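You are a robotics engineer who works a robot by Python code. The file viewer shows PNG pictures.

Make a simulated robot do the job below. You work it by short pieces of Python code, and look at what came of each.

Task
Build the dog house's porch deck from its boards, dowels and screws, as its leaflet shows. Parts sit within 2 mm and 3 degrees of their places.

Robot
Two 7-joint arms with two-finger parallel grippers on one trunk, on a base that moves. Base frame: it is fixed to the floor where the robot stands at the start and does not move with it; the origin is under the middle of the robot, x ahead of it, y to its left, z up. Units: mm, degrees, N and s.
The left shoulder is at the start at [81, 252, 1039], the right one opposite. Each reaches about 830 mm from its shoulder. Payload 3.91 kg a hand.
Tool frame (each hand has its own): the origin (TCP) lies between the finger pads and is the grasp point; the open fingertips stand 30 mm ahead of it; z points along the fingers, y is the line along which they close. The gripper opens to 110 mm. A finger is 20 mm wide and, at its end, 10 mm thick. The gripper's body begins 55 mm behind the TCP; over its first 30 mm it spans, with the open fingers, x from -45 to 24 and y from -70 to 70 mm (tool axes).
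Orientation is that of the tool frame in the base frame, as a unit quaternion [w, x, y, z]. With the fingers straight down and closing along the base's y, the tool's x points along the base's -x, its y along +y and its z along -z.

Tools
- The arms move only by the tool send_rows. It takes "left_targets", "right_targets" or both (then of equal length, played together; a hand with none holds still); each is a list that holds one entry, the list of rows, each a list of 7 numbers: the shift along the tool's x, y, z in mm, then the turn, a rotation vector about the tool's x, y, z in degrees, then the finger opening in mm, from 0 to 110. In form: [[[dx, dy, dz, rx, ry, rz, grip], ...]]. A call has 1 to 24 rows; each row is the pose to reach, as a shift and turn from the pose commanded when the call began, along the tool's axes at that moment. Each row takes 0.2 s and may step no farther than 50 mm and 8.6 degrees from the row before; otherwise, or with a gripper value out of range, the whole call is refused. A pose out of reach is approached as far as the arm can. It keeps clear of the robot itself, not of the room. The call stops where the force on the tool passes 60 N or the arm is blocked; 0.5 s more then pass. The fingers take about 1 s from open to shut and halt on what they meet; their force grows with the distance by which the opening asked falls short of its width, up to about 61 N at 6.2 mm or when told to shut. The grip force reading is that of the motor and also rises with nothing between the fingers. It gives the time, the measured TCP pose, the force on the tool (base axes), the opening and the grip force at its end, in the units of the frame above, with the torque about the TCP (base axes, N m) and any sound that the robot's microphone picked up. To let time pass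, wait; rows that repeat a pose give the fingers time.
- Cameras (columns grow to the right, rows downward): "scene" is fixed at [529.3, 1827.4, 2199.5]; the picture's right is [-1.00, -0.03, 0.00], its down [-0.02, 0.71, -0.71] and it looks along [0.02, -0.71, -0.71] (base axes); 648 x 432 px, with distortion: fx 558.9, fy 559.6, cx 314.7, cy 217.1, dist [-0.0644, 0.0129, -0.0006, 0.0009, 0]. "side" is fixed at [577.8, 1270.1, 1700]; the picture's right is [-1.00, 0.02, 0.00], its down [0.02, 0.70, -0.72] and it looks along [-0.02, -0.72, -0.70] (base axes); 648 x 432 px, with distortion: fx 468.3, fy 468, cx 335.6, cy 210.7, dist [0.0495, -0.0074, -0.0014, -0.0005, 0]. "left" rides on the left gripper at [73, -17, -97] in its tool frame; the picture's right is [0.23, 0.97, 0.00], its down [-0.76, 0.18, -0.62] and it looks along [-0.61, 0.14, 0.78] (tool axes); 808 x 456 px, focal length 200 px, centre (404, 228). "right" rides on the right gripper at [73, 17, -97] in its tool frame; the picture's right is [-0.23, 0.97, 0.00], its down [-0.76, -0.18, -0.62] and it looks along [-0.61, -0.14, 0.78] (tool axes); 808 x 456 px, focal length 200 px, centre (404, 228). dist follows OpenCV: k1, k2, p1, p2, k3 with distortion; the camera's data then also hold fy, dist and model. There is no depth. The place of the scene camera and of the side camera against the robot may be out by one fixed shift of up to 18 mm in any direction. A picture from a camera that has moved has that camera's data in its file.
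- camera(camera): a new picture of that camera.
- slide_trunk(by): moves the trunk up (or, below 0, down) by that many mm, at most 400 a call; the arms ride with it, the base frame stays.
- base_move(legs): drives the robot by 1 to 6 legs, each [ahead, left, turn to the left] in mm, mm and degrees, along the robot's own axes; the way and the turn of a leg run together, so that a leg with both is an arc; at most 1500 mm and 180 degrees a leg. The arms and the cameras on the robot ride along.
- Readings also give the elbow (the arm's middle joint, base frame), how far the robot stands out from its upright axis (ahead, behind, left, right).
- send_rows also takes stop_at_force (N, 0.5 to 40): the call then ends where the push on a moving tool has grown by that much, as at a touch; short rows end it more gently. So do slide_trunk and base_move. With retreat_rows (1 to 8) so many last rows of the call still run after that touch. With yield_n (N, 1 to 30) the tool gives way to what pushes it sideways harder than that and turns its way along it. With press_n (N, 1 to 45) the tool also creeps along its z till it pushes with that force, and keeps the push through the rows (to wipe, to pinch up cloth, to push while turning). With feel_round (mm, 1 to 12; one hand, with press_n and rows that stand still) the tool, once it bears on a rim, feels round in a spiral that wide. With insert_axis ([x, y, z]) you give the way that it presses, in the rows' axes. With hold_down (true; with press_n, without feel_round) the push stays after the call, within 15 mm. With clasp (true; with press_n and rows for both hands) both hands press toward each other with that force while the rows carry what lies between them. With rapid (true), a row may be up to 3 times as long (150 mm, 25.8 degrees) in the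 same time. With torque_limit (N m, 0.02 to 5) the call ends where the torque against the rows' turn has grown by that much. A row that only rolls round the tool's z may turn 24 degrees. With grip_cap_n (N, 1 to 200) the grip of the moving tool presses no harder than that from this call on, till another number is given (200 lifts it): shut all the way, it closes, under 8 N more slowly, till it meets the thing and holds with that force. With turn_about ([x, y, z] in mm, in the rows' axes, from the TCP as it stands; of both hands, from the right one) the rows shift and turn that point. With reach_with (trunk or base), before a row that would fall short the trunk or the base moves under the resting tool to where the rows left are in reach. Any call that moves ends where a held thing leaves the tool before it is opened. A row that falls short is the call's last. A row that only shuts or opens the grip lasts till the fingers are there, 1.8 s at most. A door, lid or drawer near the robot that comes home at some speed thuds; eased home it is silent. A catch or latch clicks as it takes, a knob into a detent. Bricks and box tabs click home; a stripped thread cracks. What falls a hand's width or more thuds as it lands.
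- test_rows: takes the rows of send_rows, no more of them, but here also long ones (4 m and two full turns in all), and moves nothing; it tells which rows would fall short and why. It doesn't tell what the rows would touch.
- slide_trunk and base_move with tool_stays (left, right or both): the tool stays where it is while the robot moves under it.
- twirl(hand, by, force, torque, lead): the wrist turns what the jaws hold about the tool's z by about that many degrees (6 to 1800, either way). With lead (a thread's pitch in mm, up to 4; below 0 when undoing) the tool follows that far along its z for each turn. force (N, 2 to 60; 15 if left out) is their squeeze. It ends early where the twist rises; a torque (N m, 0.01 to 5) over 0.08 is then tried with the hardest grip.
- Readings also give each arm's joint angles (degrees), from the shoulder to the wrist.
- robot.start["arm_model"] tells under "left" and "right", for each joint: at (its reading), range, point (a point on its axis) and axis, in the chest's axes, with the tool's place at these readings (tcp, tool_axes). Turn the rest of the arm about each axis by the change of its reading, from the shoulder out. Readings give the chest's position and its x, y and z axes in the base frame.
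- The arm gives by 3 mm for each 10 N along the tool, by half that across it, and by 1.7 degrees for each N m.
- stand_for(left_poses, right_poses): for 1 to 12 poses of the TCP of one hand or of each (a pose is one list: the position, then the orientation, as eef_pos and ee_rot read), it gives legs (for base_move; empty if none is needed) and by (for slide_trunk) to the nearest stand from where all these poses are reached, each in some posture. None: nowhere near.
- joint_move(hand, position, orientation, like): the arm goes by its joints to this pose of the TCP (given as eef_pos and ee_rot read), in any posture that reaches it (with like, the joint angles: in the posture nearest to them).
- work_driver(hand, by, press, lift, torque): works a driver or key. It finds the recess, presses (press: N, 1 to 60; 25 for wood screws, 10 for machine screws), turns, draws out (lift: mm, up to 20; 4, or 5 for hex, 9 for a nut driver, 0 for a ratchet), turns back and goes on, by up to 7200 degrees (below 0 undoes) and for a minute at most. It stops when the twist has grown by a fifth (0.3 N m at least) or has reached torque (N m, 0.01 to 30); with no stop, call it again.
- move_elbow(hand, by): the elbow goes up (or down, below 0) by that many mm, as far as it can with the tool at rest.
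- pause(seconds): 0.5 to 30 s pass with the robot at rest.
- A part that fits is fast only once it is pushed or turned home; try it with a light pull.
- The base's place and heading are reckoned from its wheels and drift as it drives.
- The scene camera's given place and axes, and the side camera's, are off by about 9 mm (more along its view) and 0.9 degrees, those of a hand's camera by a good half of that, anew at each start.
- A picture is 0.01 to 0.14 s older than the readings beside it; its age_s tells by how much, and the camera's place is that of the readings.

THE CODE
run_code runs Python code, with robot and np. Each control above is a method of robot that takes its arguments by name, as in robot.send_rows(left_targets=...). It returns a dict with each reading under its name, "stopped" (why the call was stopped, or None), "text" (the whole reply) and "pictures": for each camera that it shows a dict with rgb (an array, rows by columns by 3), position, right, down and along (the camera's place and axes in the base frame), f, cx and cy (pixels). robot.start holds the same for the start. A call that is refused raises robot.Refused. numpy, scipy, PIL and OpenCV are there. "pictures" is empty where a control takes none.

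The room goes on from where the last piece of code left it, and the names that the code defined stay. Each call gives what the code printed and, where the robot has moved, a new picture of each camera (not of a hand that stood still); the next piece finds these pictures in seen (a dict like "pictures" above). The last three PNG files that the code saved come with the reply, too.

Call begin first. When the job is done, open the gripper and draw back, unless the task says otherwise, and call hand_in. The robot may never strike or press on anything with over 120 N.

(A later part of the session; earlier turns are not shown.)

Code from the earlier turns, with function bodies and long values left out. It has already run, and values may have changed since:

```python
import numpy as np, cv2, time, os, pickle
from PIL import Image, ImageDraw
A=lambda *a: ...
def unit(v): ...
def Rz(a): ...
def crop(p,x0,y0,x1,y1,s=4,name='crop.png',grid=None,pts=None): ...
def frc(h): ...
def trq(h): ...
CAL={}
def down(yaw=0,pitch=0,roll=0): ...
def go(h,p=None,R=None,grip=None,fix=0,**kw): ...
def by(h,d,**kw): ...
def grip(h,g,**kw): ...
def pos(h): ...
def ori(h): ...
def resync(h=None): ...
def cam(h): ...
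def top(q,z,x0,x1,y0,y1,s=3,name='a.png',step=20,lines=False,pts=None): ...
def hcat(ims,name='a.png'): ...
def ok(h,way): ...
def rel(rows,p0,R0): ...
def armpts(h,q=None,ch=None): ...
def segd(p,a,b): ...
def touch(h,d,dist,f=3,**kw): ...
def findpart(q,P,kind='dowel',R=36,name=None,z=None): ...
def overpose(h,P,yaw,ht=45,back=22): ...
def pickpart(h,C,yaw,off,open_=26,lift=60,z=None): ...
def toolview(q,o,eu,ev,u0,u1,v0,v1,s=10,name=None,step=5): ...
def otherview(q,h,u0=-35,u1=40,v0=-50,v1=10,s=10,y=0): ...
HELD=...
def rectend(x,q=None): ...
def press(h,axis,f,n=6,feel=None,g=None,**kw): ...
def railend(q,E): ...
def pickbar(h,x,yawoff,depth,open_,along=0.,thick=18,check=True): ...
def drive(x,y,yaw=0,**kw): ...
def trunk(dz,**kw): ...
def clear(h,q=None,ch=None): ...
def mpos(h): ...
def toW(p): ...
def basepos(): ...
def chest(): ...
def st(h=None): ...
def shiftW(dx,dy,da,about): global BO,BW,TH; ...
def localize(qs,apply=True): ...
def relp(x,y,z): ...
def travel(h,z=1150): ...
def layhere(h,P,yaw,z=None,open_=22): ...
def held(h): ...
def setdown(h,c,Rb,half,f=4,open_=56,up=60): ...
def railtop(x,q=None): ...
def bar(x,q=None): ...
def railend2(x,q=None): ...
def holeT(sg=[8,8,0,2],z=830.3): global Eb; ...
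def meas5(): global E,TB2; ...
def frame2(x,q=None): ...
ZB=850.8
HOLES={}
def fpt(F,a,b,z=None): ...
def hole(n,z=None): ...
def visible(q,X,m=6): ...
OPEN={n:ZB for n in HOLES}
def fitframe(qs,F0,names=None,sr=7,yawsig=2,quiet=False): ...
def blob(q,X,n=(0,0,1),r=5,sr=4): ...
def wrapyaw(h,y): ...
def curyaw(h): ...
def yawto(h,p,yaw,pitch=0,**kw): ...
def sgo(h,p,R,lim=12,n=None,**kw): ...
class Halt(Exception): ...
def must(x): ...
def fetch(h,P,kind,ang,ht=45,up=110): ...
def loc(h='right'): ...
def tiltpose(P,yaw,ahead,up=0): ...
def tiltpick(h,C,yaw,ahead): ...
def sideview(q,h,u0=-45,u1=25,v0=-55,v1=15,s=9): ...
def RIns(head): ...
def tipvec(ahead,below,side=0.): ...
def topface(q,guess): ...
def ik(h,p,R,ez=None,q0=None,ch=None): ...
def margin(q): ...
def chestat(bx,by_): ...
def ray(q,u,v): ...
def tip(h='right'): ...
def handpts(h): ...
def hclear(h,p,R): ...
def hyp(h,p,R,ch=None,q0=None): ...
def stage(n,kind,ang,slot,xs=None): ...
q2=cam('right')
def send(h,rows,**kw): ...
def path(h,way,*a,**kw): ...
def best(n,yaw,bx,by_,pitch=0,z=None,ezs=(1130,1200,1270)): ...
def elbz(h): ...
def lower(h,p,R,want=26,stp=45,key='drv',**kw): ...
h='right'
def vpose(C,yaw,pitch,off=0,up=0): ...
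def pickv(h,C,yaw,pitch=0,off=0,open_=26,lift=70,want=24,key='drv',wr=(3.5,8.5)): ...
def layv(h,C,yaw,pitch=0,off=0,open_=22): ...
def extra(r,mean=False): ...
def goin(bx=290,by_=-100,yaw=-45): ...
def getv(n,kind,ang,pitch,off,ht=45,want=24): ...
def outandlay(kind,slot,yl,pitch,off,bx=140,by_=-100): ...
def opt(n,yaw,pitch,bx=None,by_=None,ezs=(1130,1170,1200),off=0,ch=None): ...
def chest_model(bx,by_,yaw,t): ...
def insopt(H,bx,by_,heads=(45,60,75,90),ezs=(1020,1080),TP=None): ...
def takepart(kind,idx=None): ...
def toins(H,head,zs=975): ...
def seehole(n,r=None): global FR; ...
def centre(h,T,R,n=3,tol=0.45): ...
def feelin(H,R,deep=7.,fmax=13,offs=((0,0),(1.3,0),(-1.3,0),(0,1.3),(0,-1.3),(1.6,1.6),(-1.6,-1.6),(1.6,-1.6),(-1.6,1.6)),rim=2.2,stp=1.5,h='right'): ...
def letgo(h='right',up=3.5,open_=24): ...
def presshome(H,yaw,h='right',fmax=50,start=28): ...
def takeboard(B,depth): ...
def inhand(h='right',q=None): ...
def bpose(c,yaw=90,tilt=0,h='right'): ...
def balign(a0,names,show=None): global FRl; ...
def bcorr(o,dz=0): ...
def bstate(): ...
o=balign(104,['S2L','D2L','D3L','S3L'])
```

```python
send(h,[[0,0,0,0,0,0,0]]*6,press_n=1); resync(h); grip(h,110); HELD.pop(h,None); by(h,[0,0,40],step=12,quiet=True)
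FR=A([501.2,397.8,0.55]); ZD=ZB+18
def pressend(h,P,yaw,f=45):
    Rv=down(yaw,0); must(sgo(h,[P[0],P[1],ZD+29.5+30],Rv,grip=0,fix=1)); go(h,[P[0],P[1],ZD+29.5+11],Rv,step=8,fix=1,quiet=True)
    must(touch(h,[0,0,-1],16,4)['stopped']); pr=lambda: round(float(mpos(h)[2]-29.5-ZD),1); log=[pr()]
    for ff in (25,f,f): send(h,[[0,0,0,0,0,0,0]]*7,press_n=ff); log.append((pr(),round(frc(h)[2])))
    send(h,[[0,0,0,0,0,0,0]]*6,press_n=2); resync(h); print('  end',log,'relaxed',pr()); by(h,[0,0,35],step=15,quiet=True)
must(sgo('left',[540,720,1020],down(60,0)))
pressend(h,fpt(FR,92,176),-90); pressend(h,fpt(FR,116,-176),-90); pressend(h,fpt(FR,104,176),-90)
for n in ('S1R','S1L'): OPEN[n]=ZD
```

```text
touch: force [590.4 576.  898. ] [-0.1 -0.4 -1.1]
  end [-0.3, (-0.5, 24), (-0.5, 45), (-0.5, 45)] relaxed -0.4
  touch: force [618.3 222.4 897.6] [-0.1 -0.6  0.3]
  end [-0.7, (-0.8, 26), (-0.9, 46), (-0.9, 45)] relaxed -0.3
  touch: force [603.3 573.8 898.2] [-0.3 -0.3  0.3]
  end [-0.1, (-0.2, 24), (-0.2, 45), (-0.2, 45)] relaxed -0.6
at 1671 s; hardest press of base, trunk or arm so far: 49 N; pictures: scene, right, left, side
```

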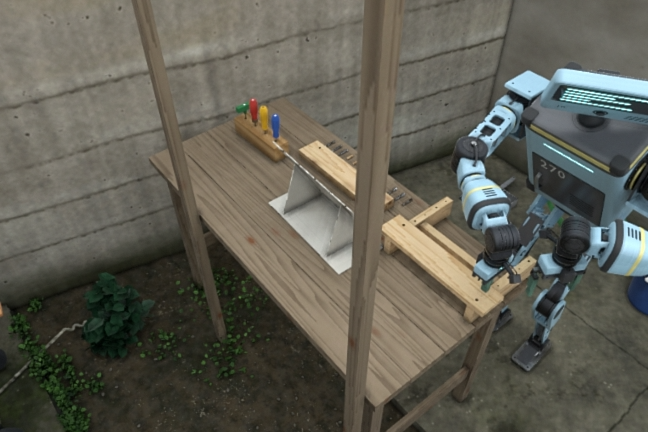

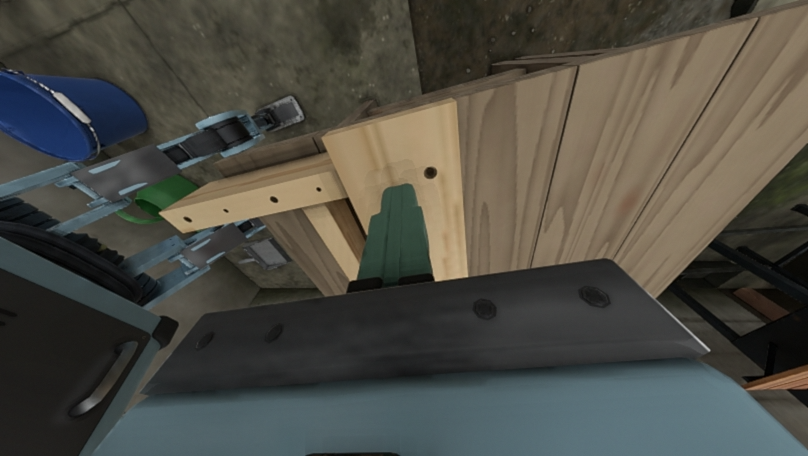

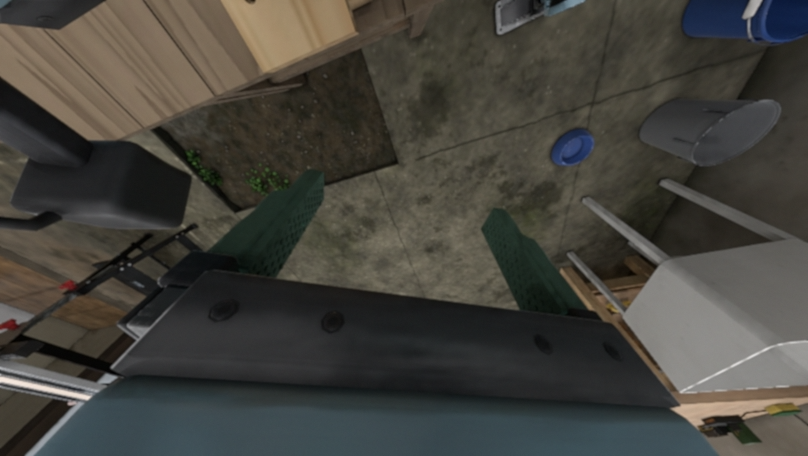

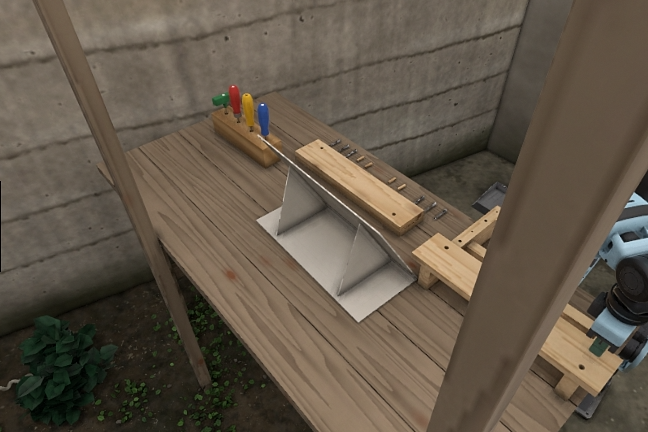

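```python
def park(h,z=1130):
    sg=1 if h=='left' else -1; p=pos(h)
    if p[2]<1000: must(sgo(h,[p[0],p[1],1000],ori(h)))
    must(yawto(h,relp(390,sg*320,z),basepos()[2]+sg*30,10))
park('left',1160); must(sgo(h,[560,450,1000],down(-70))); must(sgo(h,relp(420,-150,1020),down(-30,10),grip=44))
drive(-20,215); loc('right')
takepart('screw').save('a.png')
q=cam(h); crop(q,350,140,450,220,12,'b.png')
```

```text
base [-17.5 211.4   0.1] None
  localize: too few 8
  screw at [431.5  93.4 784.8] dir -179.5 score 0.43
  touch: force [407.1  94.4 811.9] [-0.7  1.2 -0.3]
  ahead 24.4 side -0.6 dz 0.9
  width 4.9 4.8
at 1697 s; hardest press of base, trunk or arm so far: 49 N; pictures: scene, right, left, side, a.png, b.png
```

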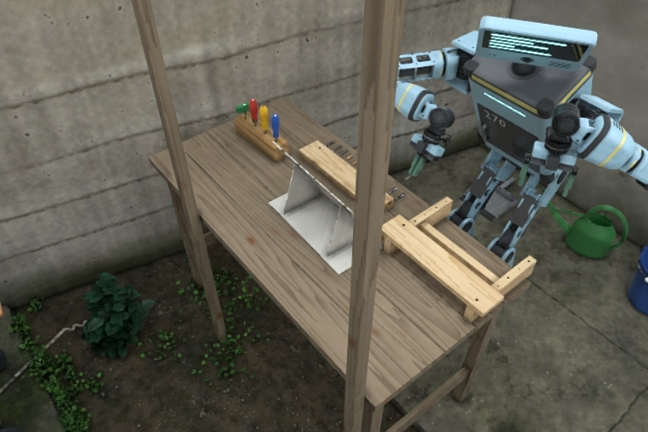

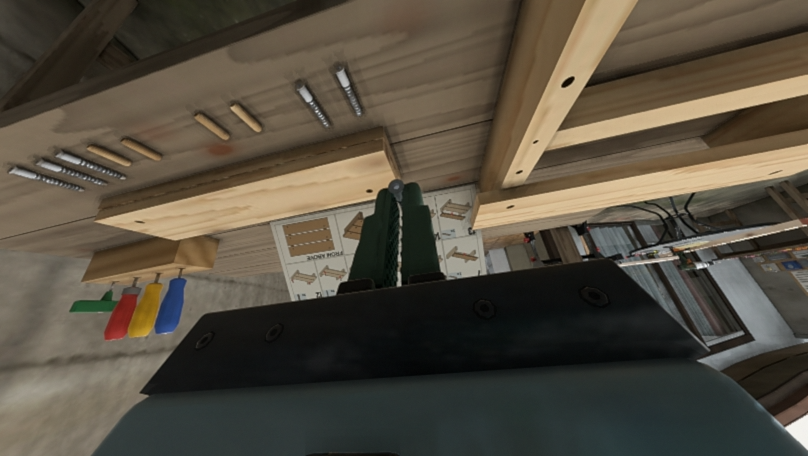

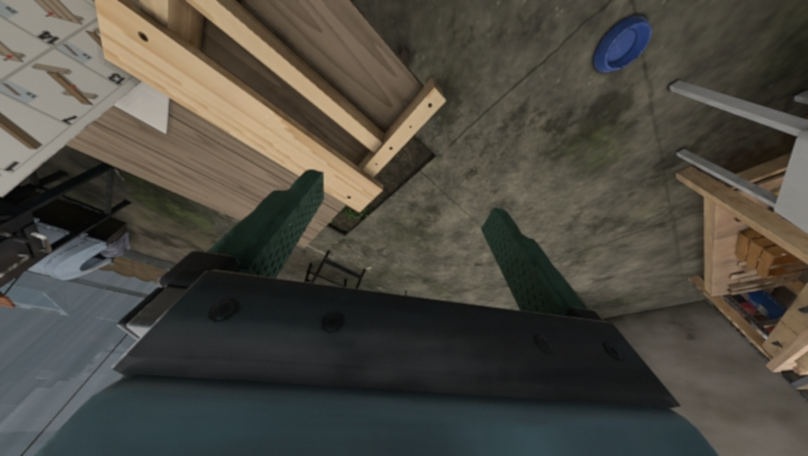

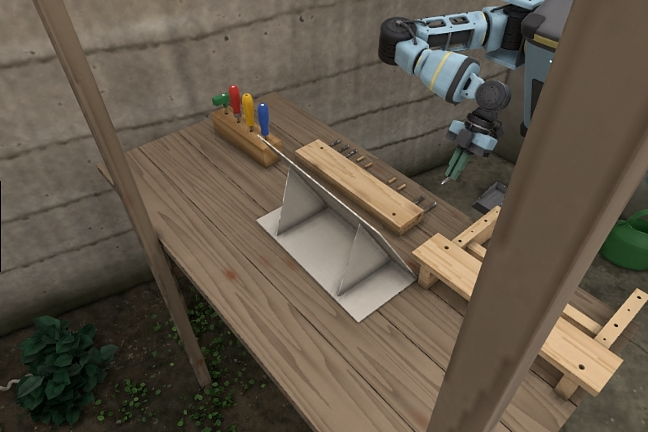

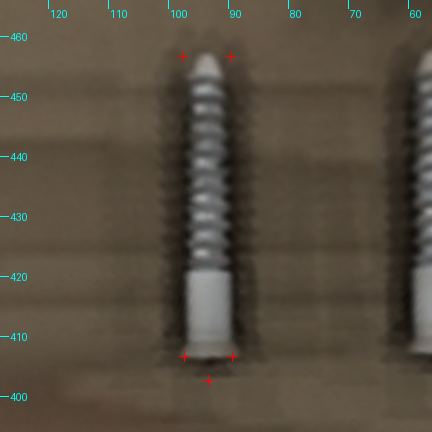

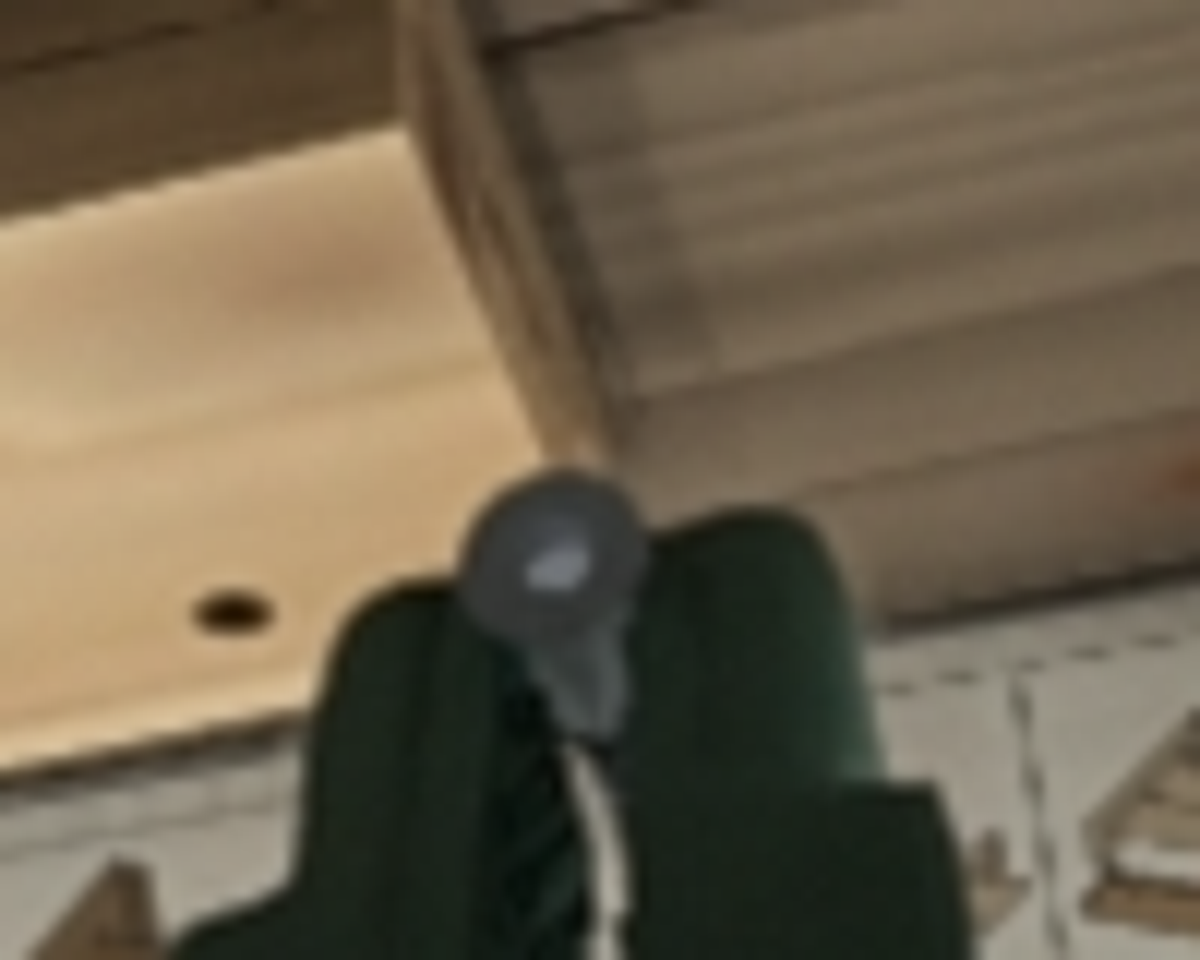

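```python
TIPD=tipvec(26.0,33,0.5); TIPS=tipvec(27.0,50,0.5); TIP=TIPS
print(insopt(hole('S1R',ZD),*basepos()[:2]))
toins(hole('S1R',ZD),60,zs=1000); H=seehole('S1R',5); st(h)
q=cam(h); crop(q,350,140,450,220,12,'b.png')
```

```text
-17.54416440281574 211.24881802160925 45/1020: j6 38 j4 102 m16 e0 t130 | 45/1080: j6 32 j4 102 m10 e0 t130 | 60/1020: j6 31 j4 95 m48 e0 l110 | 60/1080: j6 19 j4 95 m48 e0 l110 | 75/1020: j6 38 j4 83 m52 e0 l85 | 75/1080: j6 26 j4 83 m53 e0 l85 | 90/1020: j6 56 j4 68 m45 e0 l60 | 90/1080: j6 46 j4 68 m48 e0 l60
None
  no holes seen
  hole S1R [580.9 220.2 868.8] dia 8.8 from fit [580.9 220.2 850.8] was [582.9 222.6 868.8]
R p [551.1 166.1 930.9] z [ 0.432  0.751 -0.499] y [ 0.867 -0.499 -0.001] w 4.8 F [ 0.7  0.5 -1.2] T [-0.01 -0.   -0.01] j [  81   37  -66  102 -113   37   -4] elb [ 285. -219. 1002.]
at 1706 s; hardest press of base, trunk or arm so far: 49 N; pictures: scene, right, side, a.png, b.png
```

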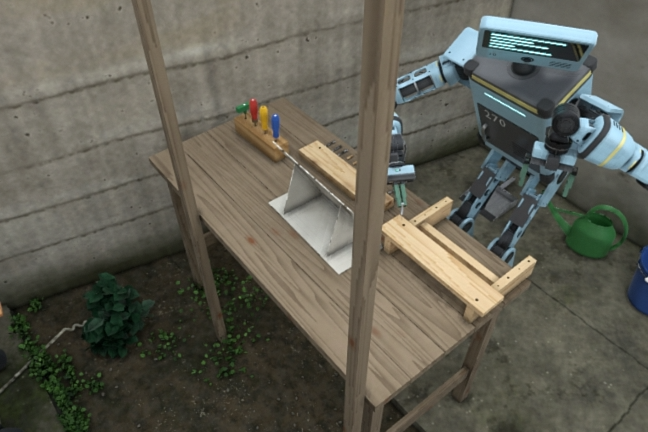

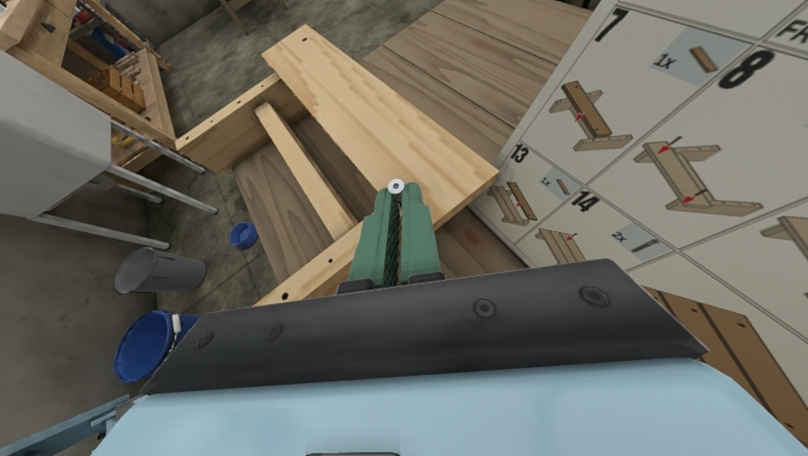

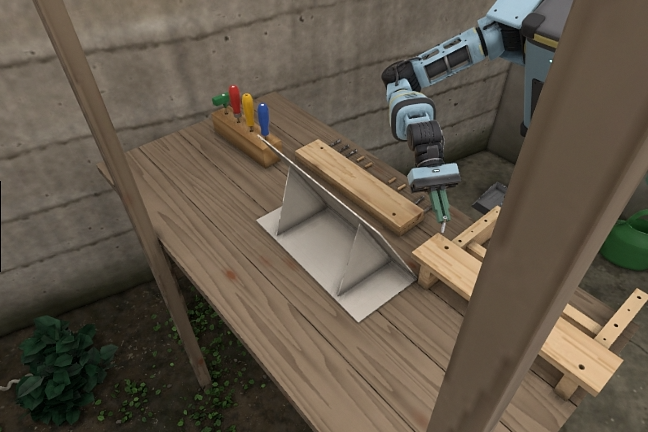

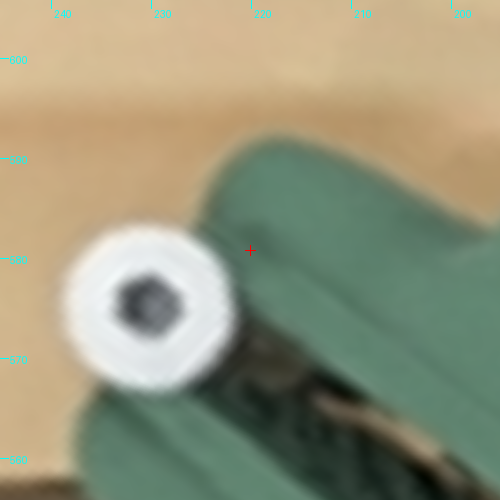

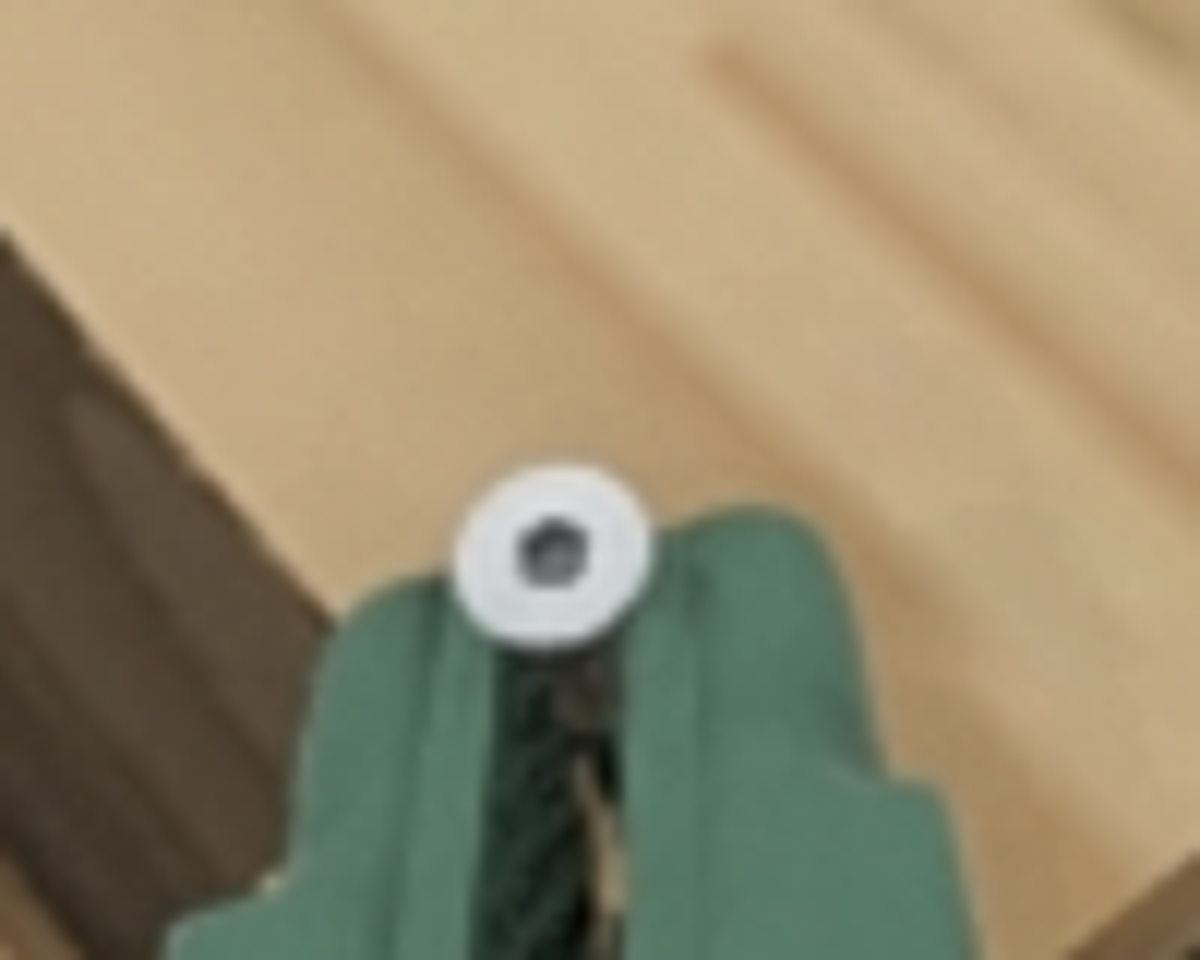

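```python
FR=A([501.2,397.8,0.55])
def toins(H,head,zs=975,back=38):
    h='right'; R=RIns(head); dv=Rz(head)@A(1,0,0); p=H+[0,0,12]-dv*back-R@TIP
    must(sgo(h,[p[0]-20,p[1]-20,max(zs,p[2]+70)],down(-80,0)))
    must(sgo(h,p+[0,0,60],down(head-180,-35))); must(sgo(h,p+[0,0,30],R)); go(h,p,R,fix=1,quiet=True,hold=4)
def seehole(n,r=None):
    global FR
    q=cam('right'); X=hole(n,OPEN[n]); r=r or HOLES[n][2]; P,dia,uv=blob(q,X,r=r,sr=9)
    top(q,OPEN[n],P[0]-25,P[0]+25,P[1]-25,P[1]+25,10,'a.png',10,pts=[P]); print('  hole',n,P.round(1),'dia',round(float(dia),1),'was',X.round(1))
    must(visible(q,P,8) and abs(dia-2*r)<1.6)
    FR=fitframe([q],A(FR)+A(*(P-X)[:2],0)); return P
by(h,-Rz(60)@A(26,0,0),quiet=True,hold=3); H=seehole('S1R',5)
```

```text
hole S1R [582.  221.1 868.8] dia 9.9 was [582.9 222.6 868.8]
  frame [500.23 396.19   0.66] S1R(-0.3,0.0) S2R(0.0,-0.0) D3R(0.3,0.0)
at 1707 s; hardest press of base, trunk or arm so far: 49 N; pictures: scene, right, side, a.png
```

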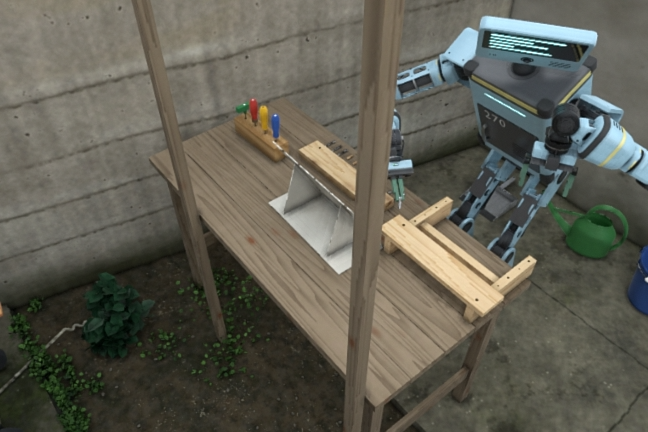

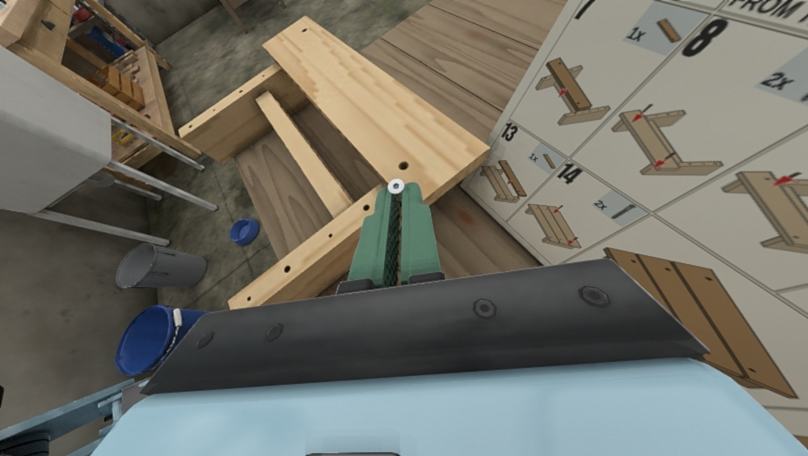

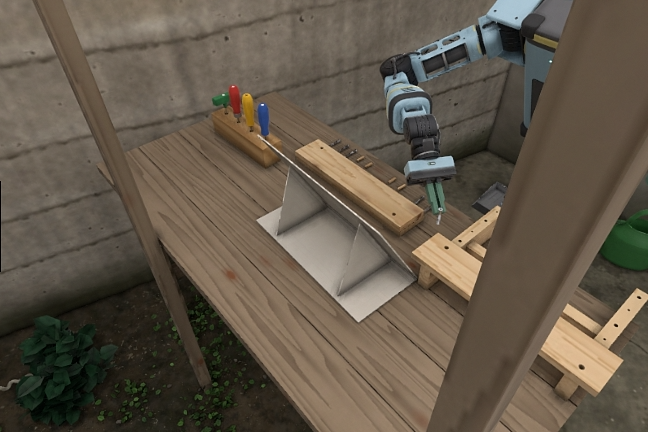

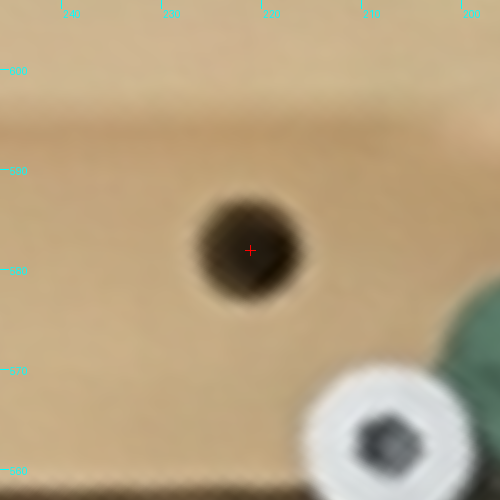

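```python
def screwin(H,head,h='right'):
    R=down(head-180,-58.5); go(h,H+A(0,0,10)-R@TIP,R,step=15,quiet=True); centre(h,H+A(0,0,3),R); log=[]
    for i in range(24):
        t=tip(h); F=frc(h); dep=H[2]-t[2]; e=H-t; e[2]=0; l=A(F[0],F[1],0); l=l*0.25 if np.linalg.norm(l)>1.5 else l*0
        by(h,A(0,0,-2)+(e*0.5 if dep<1 else l),quiet=True,hold=1); t=tip(h); F=frc(h); dep=H[2]-t[2]
        log.append('(%.1f,%.1f) d%.1f F%.0f,%.0f,%.0f'%(t[0]-H[0],t[1]-H[1],dep,*F))
        if dep>=24 or F[2]>7: break
    print(' ; '.join(log)); return dep
dep=screwin(H,60)
q=cam(h); crop(q,300,120,500,280,5,'a.png')
```

```text
(-2.0,-0.4) d-2.6 F-1,-0,1 ; (-0.8,-0.1) d-0.2 F0,0,-0 ; (0.3,1.0) d2.3 F0,0,0 ; (-0.8,0.3) d4.6 F0,0,0 ; (0.4,0.5) d6.1 F0,-0,-0 ; (-0.4,-0.1) d7.6 F-0,-1,1 ; (-0.4,-0.2) d7.8 F-2,-2,5 ; (-0.6,1.3) d13.1 F-1,-0,-0 ; (0.0,0.3) d13.3 F-1,-0,0 ; (-0.1,-0.4) d15.7 F0,0,0 ; (-0.9,0.4) d18.2 F-0,0,-0 ; (0.1,0.2) d21.1 F0,0,-0 ; (-0.3,-0.2) d21.6 F-1,1,1 ; (-0.5,-0.2) d22.0 F-1,1,5 ; (-0.4,-0.0) d21.9 F-2,0,8
at 1721 s; hardest press of base, trunk or arm so far: 49 N; pictures: scene, right, side, a.png
```

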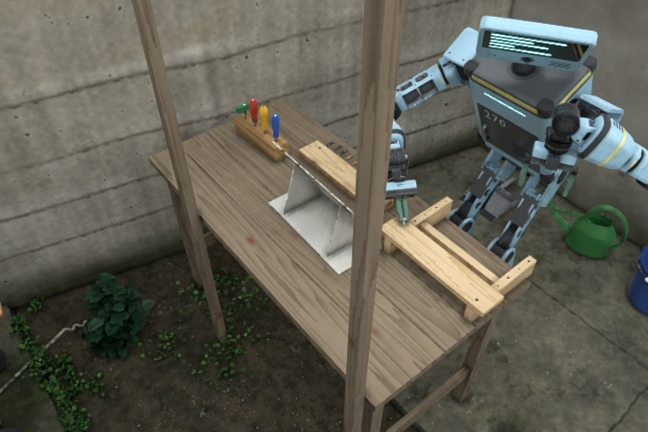

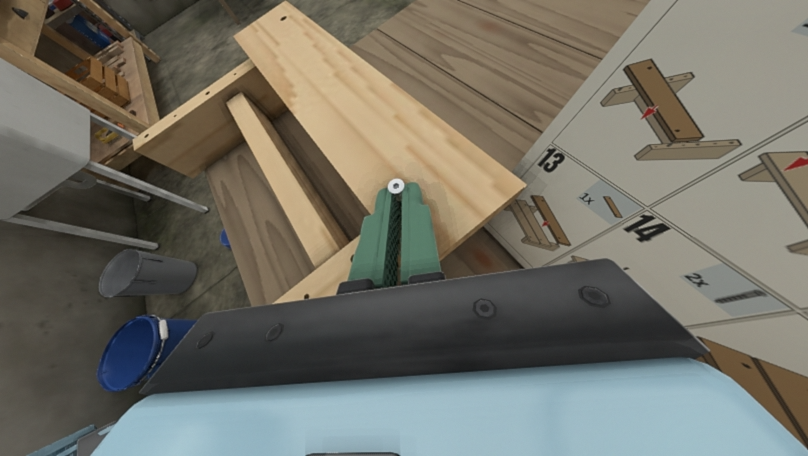

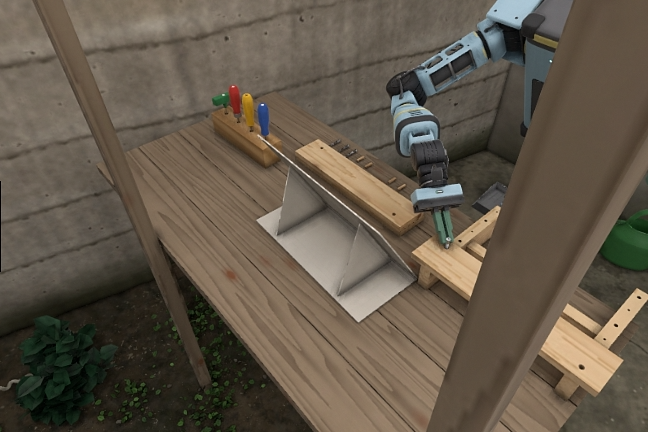

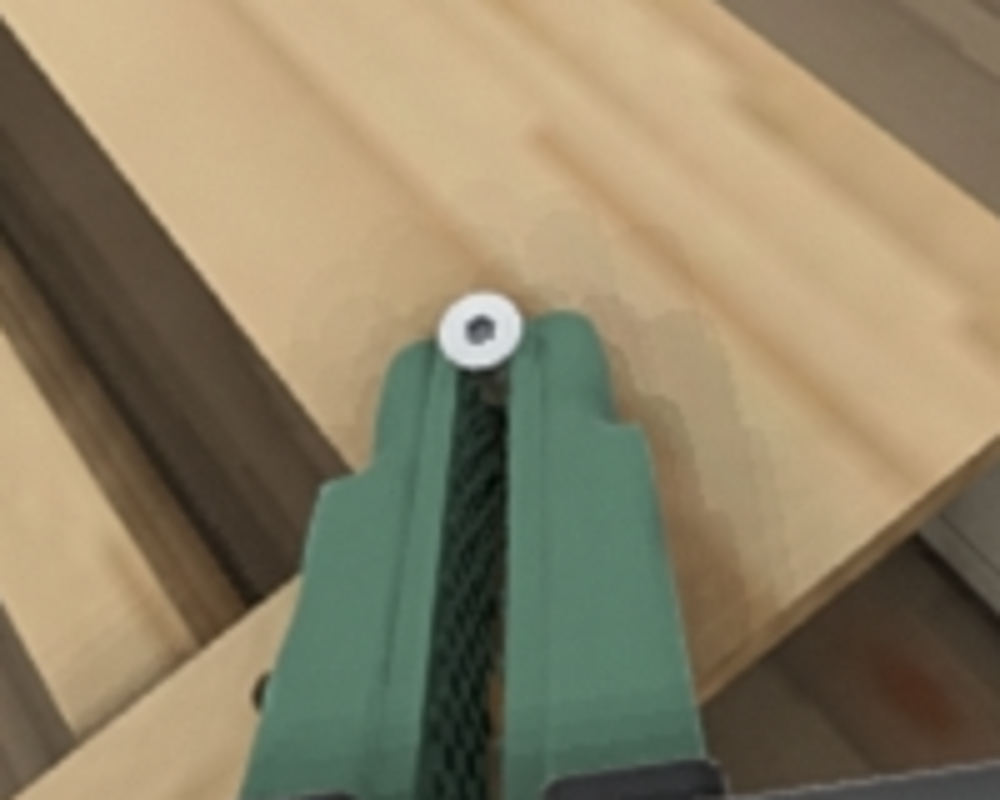

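```python
letgo(up=3); q=cam(h); i1=crop(q,320,100,480,260,4,None); OPEN.pop('S1R')
def screwin(H,head,h='right'):
    R=down(head-180,-58.5); go(h,H+A(0,0,10)-R@TIP,R,step=15,quiet=True); centre(h,H+A(0,0,3),R); log=[]; snag=0
    for i in range(30):
        t=tip(h); F=frc(h); dep=H[2]-t[2]; e=H-t; e[2]=0; l=A(F[0],F[1],0); l=l*0.25 if np.linalg.norm(l)>1.5 else l*0
        if F[2]>4.5 and dep<19: snag+=1; by(h,(unit(l) if l.any() else Rz(snag*100)@A(1,0,0))*0.7+A(0,0,1.0 if F[2]>7 else 0),quiet=True,hold=1)
        else: by(h,A(0,0,-2)+(e*0.5 if dep<1 else l),quiet=True,hold=1)
        t=tip(h); F=frc(h); dep=H[2]-t[2]
        log.append('(%.1f,%.1f) d%.1f F%.0f,%.0f,%.0f'%(t[0]-H[0],t[1]-H[1],dep,*F))
        if dep>=24.5 or (F[2]>6 and dep>=19) or snag>6: break
    print('  ',' ; '.join(log)); return dep
def leave(h='right'):
    "from the insertion posture back to fingers down"
    p=pos(h); must(sgo(h,p+[-10,-15,55],down(-120,-35))); must(sgo(h,[p[0]-50,p[1]-50,1020],down(-70,0),grip=44))
leave(); must(sgo(h,[440,60,1000],down(-10)))
takepart('screw')
must(sgo(h,relp(420,-150,1030),down(-40,10)))
drive(0,520)
toins(hole('S1L',ZD),60,zs=1000,back=64); H=seehole('S1L',5); st(h); i1.save('b.png')
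```

```text
screw at [433.1  55.4 784.8] dir -180.0 score 0.42
  touch: force [406.1  56.5 810. ] [-0.9  0.4  0.9]
  ahead 26.3 side -0.8 dz -0.5
  width 4.9 4.9
  base [  5.  523.2  -0.6] None
  hole S1L [627.6 571.7 868.8] dia 10.0 was [626.2 573.7 868.8]
  frame [502.3  394.03   0.77] S1L(-0.3,-0.0) D2L(0.2,-0.0) S2L(0.1,0.0)
R p [581.6 495.1 930.8] z [ 0.432  0.75  -0.501] y [ 0.866 -0.5   -0.002] w 4.9 F [-0.6  0.1 -0.8] T [ 0.02 -0.02 -0.01] j [  88   34  -73   98 -112   34   -1] elb [ 319.  101. 1020.]
at 1760 s; hardest press of base, trunk or arm so far: 49 N; pictures: scene, right, left, side, a.png, b.png
```

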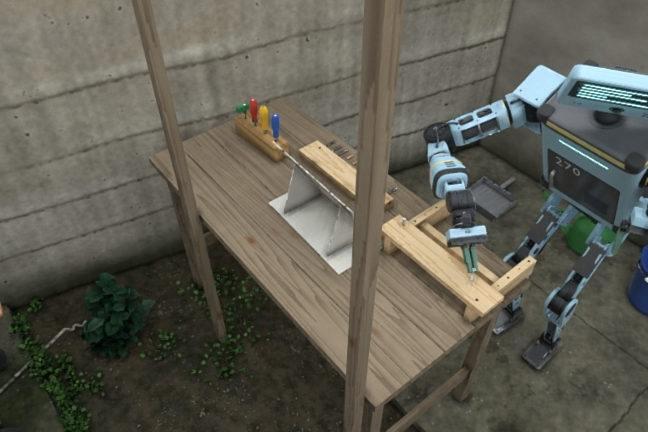

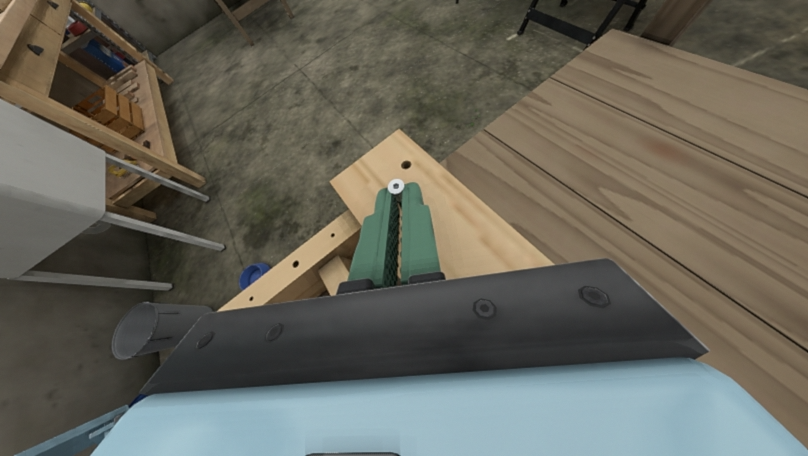

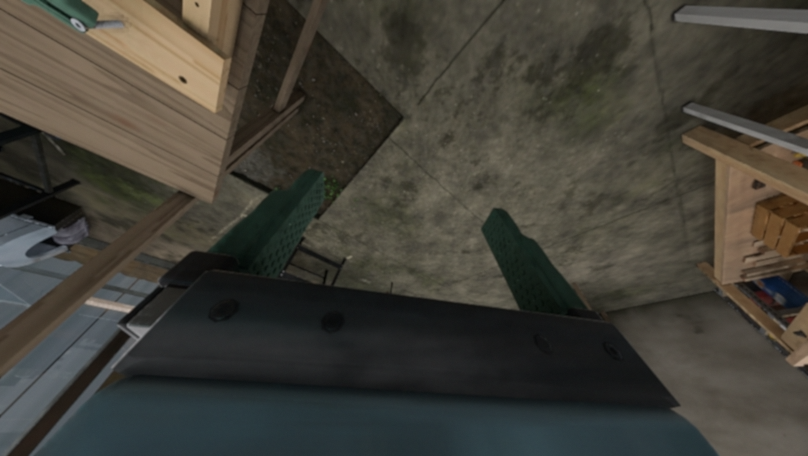

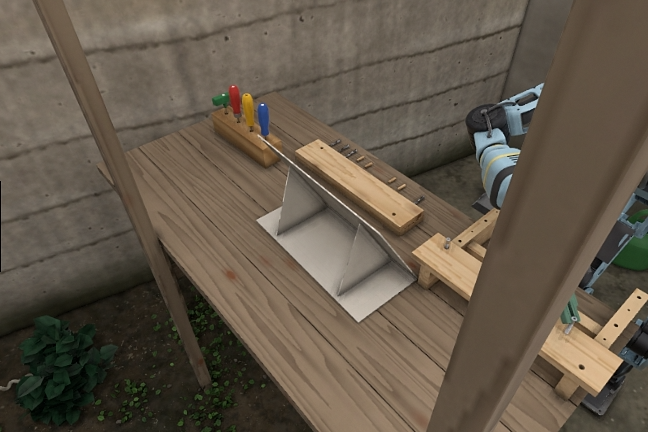

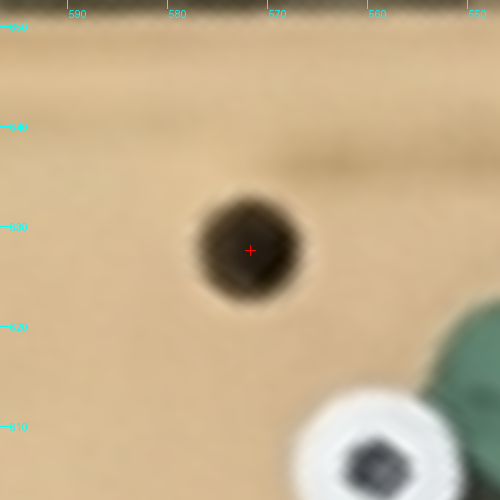

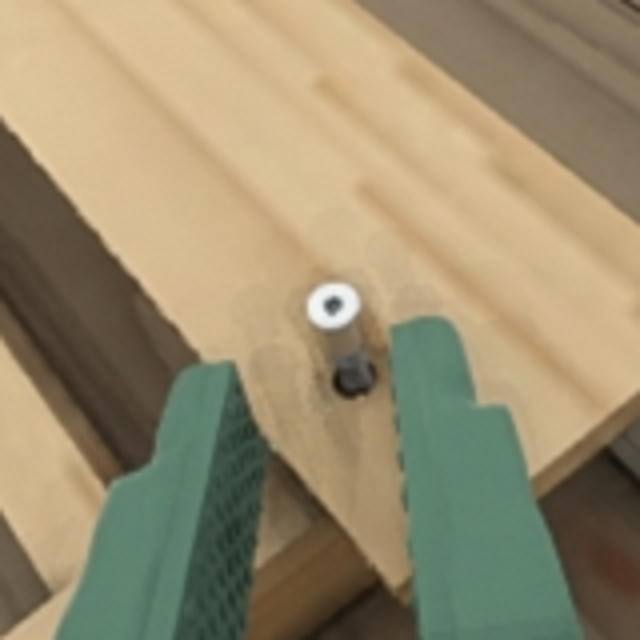

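```python
dep=screwin(H,60); must(dep>19)
letgo(up=3); OPEN.pop('S1L'); HS1L=H.copy()
must(sgo(h,pos(h)+[-10,-15,45],down(-120,-35)))
R=down(-90,0); t=CAL[h][0]; p=A(H[0],H[1],0)-R@A(t[0]-22,t[1],0); p[2]=ZD+29.5+40
must(sgo(h,p,R,grip=60)); go(h,p-[0,0,33],R,step=10,fix=1,quiet=True)
q=cam(h); print(q['position'].round(1)); top(q,ZD+28,H[0]-10,H[0]+10,H[1]-10,H[1]+10,30,'a.png',5)
by(h,[0,0,70],quiet=True)
```

```text
(-0.6,-1.1) d0.2 F-0,1,-0 ; (0.7,0.2) d2.0 F1,-0,-0 ; (-0.0,0.8) d3.1 F-1,0,-0 ; (0.1,-0.1) d5.1 F-0,-1,0 ; (0.5,-1.5) d5.1 F1,1,1 ; (0.4,1.2) d6.7 F0,0,1 ; (0.0,0.9) d8.7 F-1,0,1 ; (-0.9,1.1) d12.5 F-1,0,0 ; (0.2,0.6) d14.4 F-0,0,1 ; (0.6,1.6) d16.4 F-0,-0,0 ; (1.0,1.2) d18.6 F-1,-1,-0 ; (-1.3,0.2) d21.1 F1,2,1 ; (0.4,0.8) d21.4 F-2,-0,4 ; (0.3,0.8) d21.6 F-3,-0,6 ; (0.3,1.0) d21.6 F-0,0,8
[627.9 593.2 992.8]
at 1783 s; hardest press of base, trunk or arm so far: 49 N; pictures: scene, right, side, a.png
```

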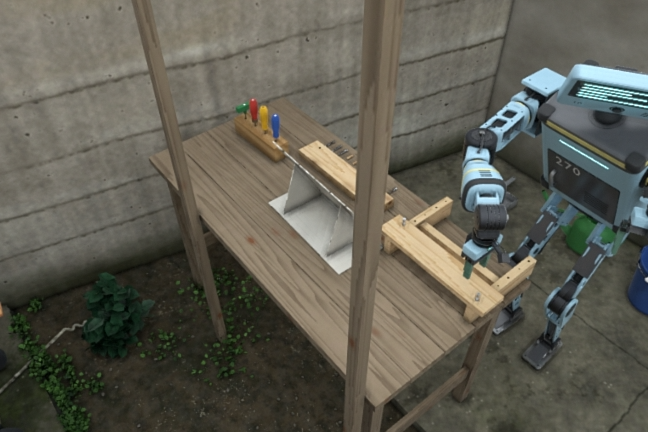

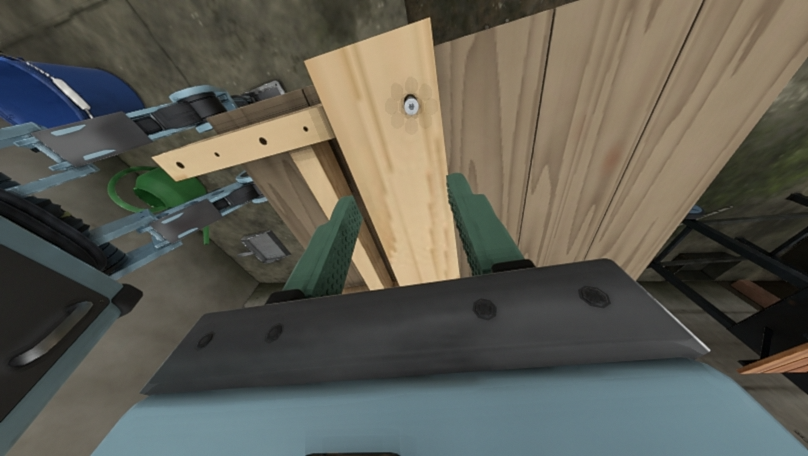

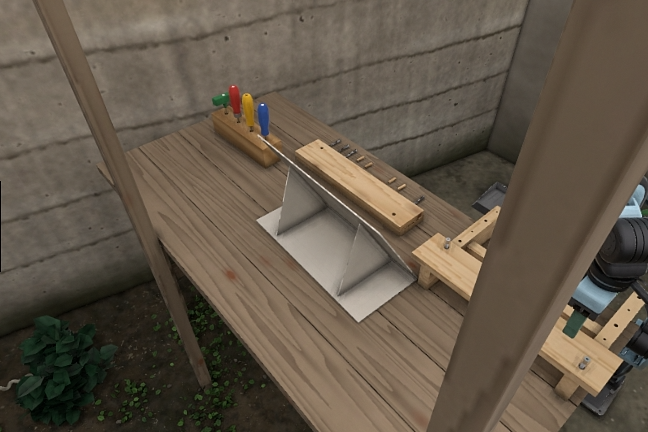

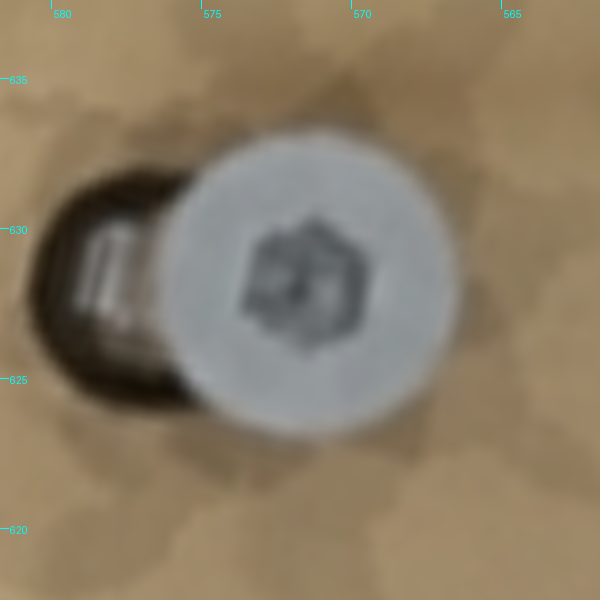

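```python
must(sgo(h,relp(450,-200,1080),down(-60,0),grip=60))
drive(120,-140); loc('left'); print(clear(h))
must(sgo(h,[620,-480,1060],down(-90,0),fix=1)); print(clear(h)); q1=cam(h)
must(sgo(h,[620,-640,1050],down(-90,0),fix=1)); print(clear(h)); q2=cam(h); st(h)
hcat([top(q1,982,610,660,-460,-405,12,None,10),top(q2,950,585,690,-630,-565,7,None,10)],'a.png')
Image.fromarray(q2['rgb'][:330]).resize((1616,660),Image.BICUBIC).save('b.png')
```

```text
base [ 125.9 -142.3    0.8] None
  localize n 84 shift [ -2.86 -10.77  -0.8    0.53] med 0.07
{'wall': 135, 'leaf': 200, 'drv': 157, 'post': 399, 'tab': 337}
{'wall': 77, 'leaf': 223, 'drv': 112, 'post': 361, 'tab': 321}
  too close, halted [ 619. -560. 1051.] {'wall': 42, 'leaf': 285, 'drv': 105, 'post': 393, 'tab': 312}
Traceback (most recent call last):
  File "code162", line 4, in <module>
    must(sgo(h,[620,-640,1050],down(-90,0),fix=1)); print(clear(h)); q2=cam(h); st(h)
    ~~~~^^^^^^^^^^^^^^^^^^^^^^^^^^^^^^^^^^^^^^^^^^
  File "code92", line 29, in must
    if not x: raise Halt()
              ^^^^^^^^^^^^
Halt
at 1799 s; hardest press of base, trunk or arm so far: 49 N; pictures: scene, right, left, side
```

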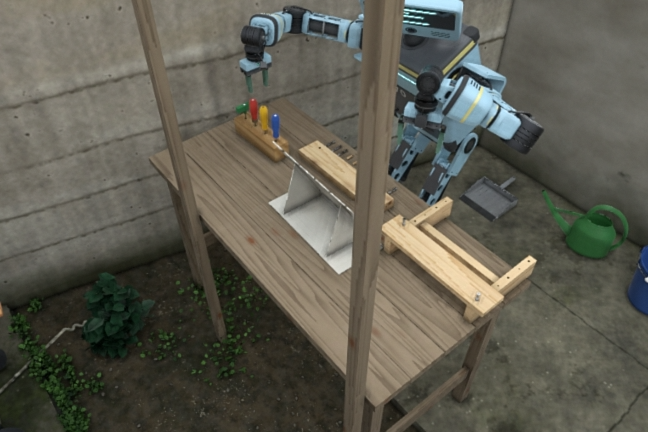

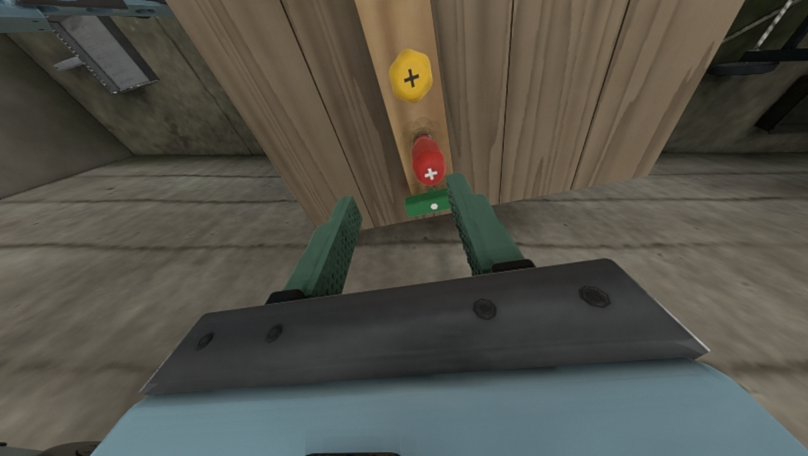

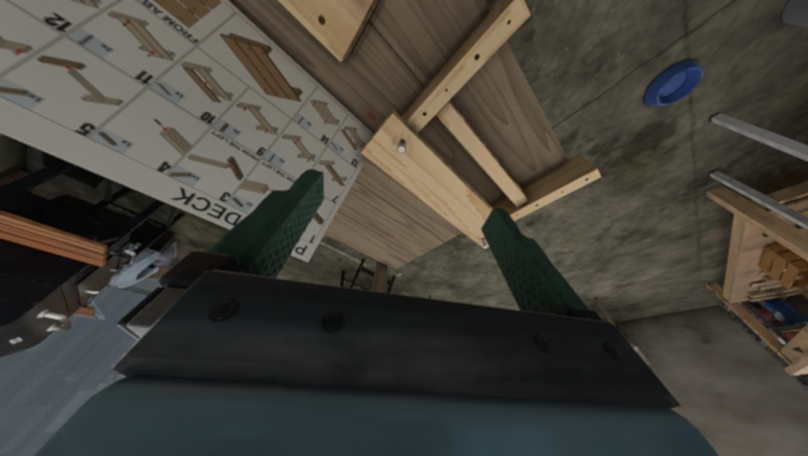

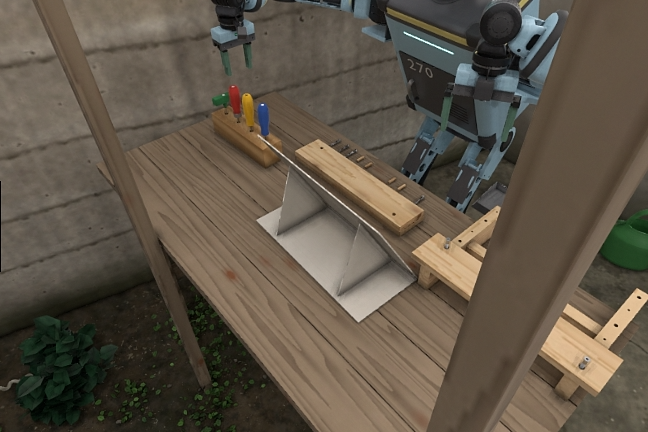

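```python
q2=cam(h); st(h)
must(sgo(h,[600,-430,1070],down(-90,0)))
drive(150,-20); loc('left'); print(clear(h))
must(sgo(h,[625,-560,1050],down(-90,0),fix=1)); print(clear(h))
must(sgo(h,[620,-640,1040],down(-90,0),fix=1)); print(clear(h)); q3=cam(h); st(h)
hcat([top(q1,982,610,660,-460,-405,12,None,10),top(q3,925,585,690,-630,-565,7,None,10)],'a.png')
Image.fromarray(q3['rgb'][:330]).resize((1616,660),Image.BICUBIC).save('b.png')
```

```text
R p [ 618.5 -559.5 1051.7] z [ 0.004  0.002 -1.   ] y [ 1.    -0.003  0.004] w 59.7 F [ 0.3 -0.8  0.4] T [-0.04 -0.01  0.  ] j [121  64 -82  95 -86 103 -59] elb [ 346. -686. 1170.]
  base [145.4 -19.4  -0.5] None
  localize n 63 shift [1.6  1.14 0.16 1.77] med 0.04
{'wall': 220, 'leaf': 142, 'drv': 159, 'post': 339, 'tab': 322}
  off by [ 1.   2.2 -2.5] 0.4
{'wall': 137, 'leaf': 279, 'drv': 105, 'post': 384, 'tab': 311}
{'wall': 135, 'leaf': 351, 'drv': 104, 'post': 418, 'tab': 303}
R p [ 620.  -641.1 1041.3] z [ 0.002  0.001 -1.   ] y [ 1.    -0.     0.002] w 59.7 F [-0.1 -0.6  0.1] T [ 0.01 -0.01 -0.03] j [119  74 -79  70 -94 104 -95] elb [ 324. -585. 1162.]
at 1810 s; hardest press of base, trunk or arm so far: 49 N; pictures: scene, right, left, side, a.png, b.png
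```

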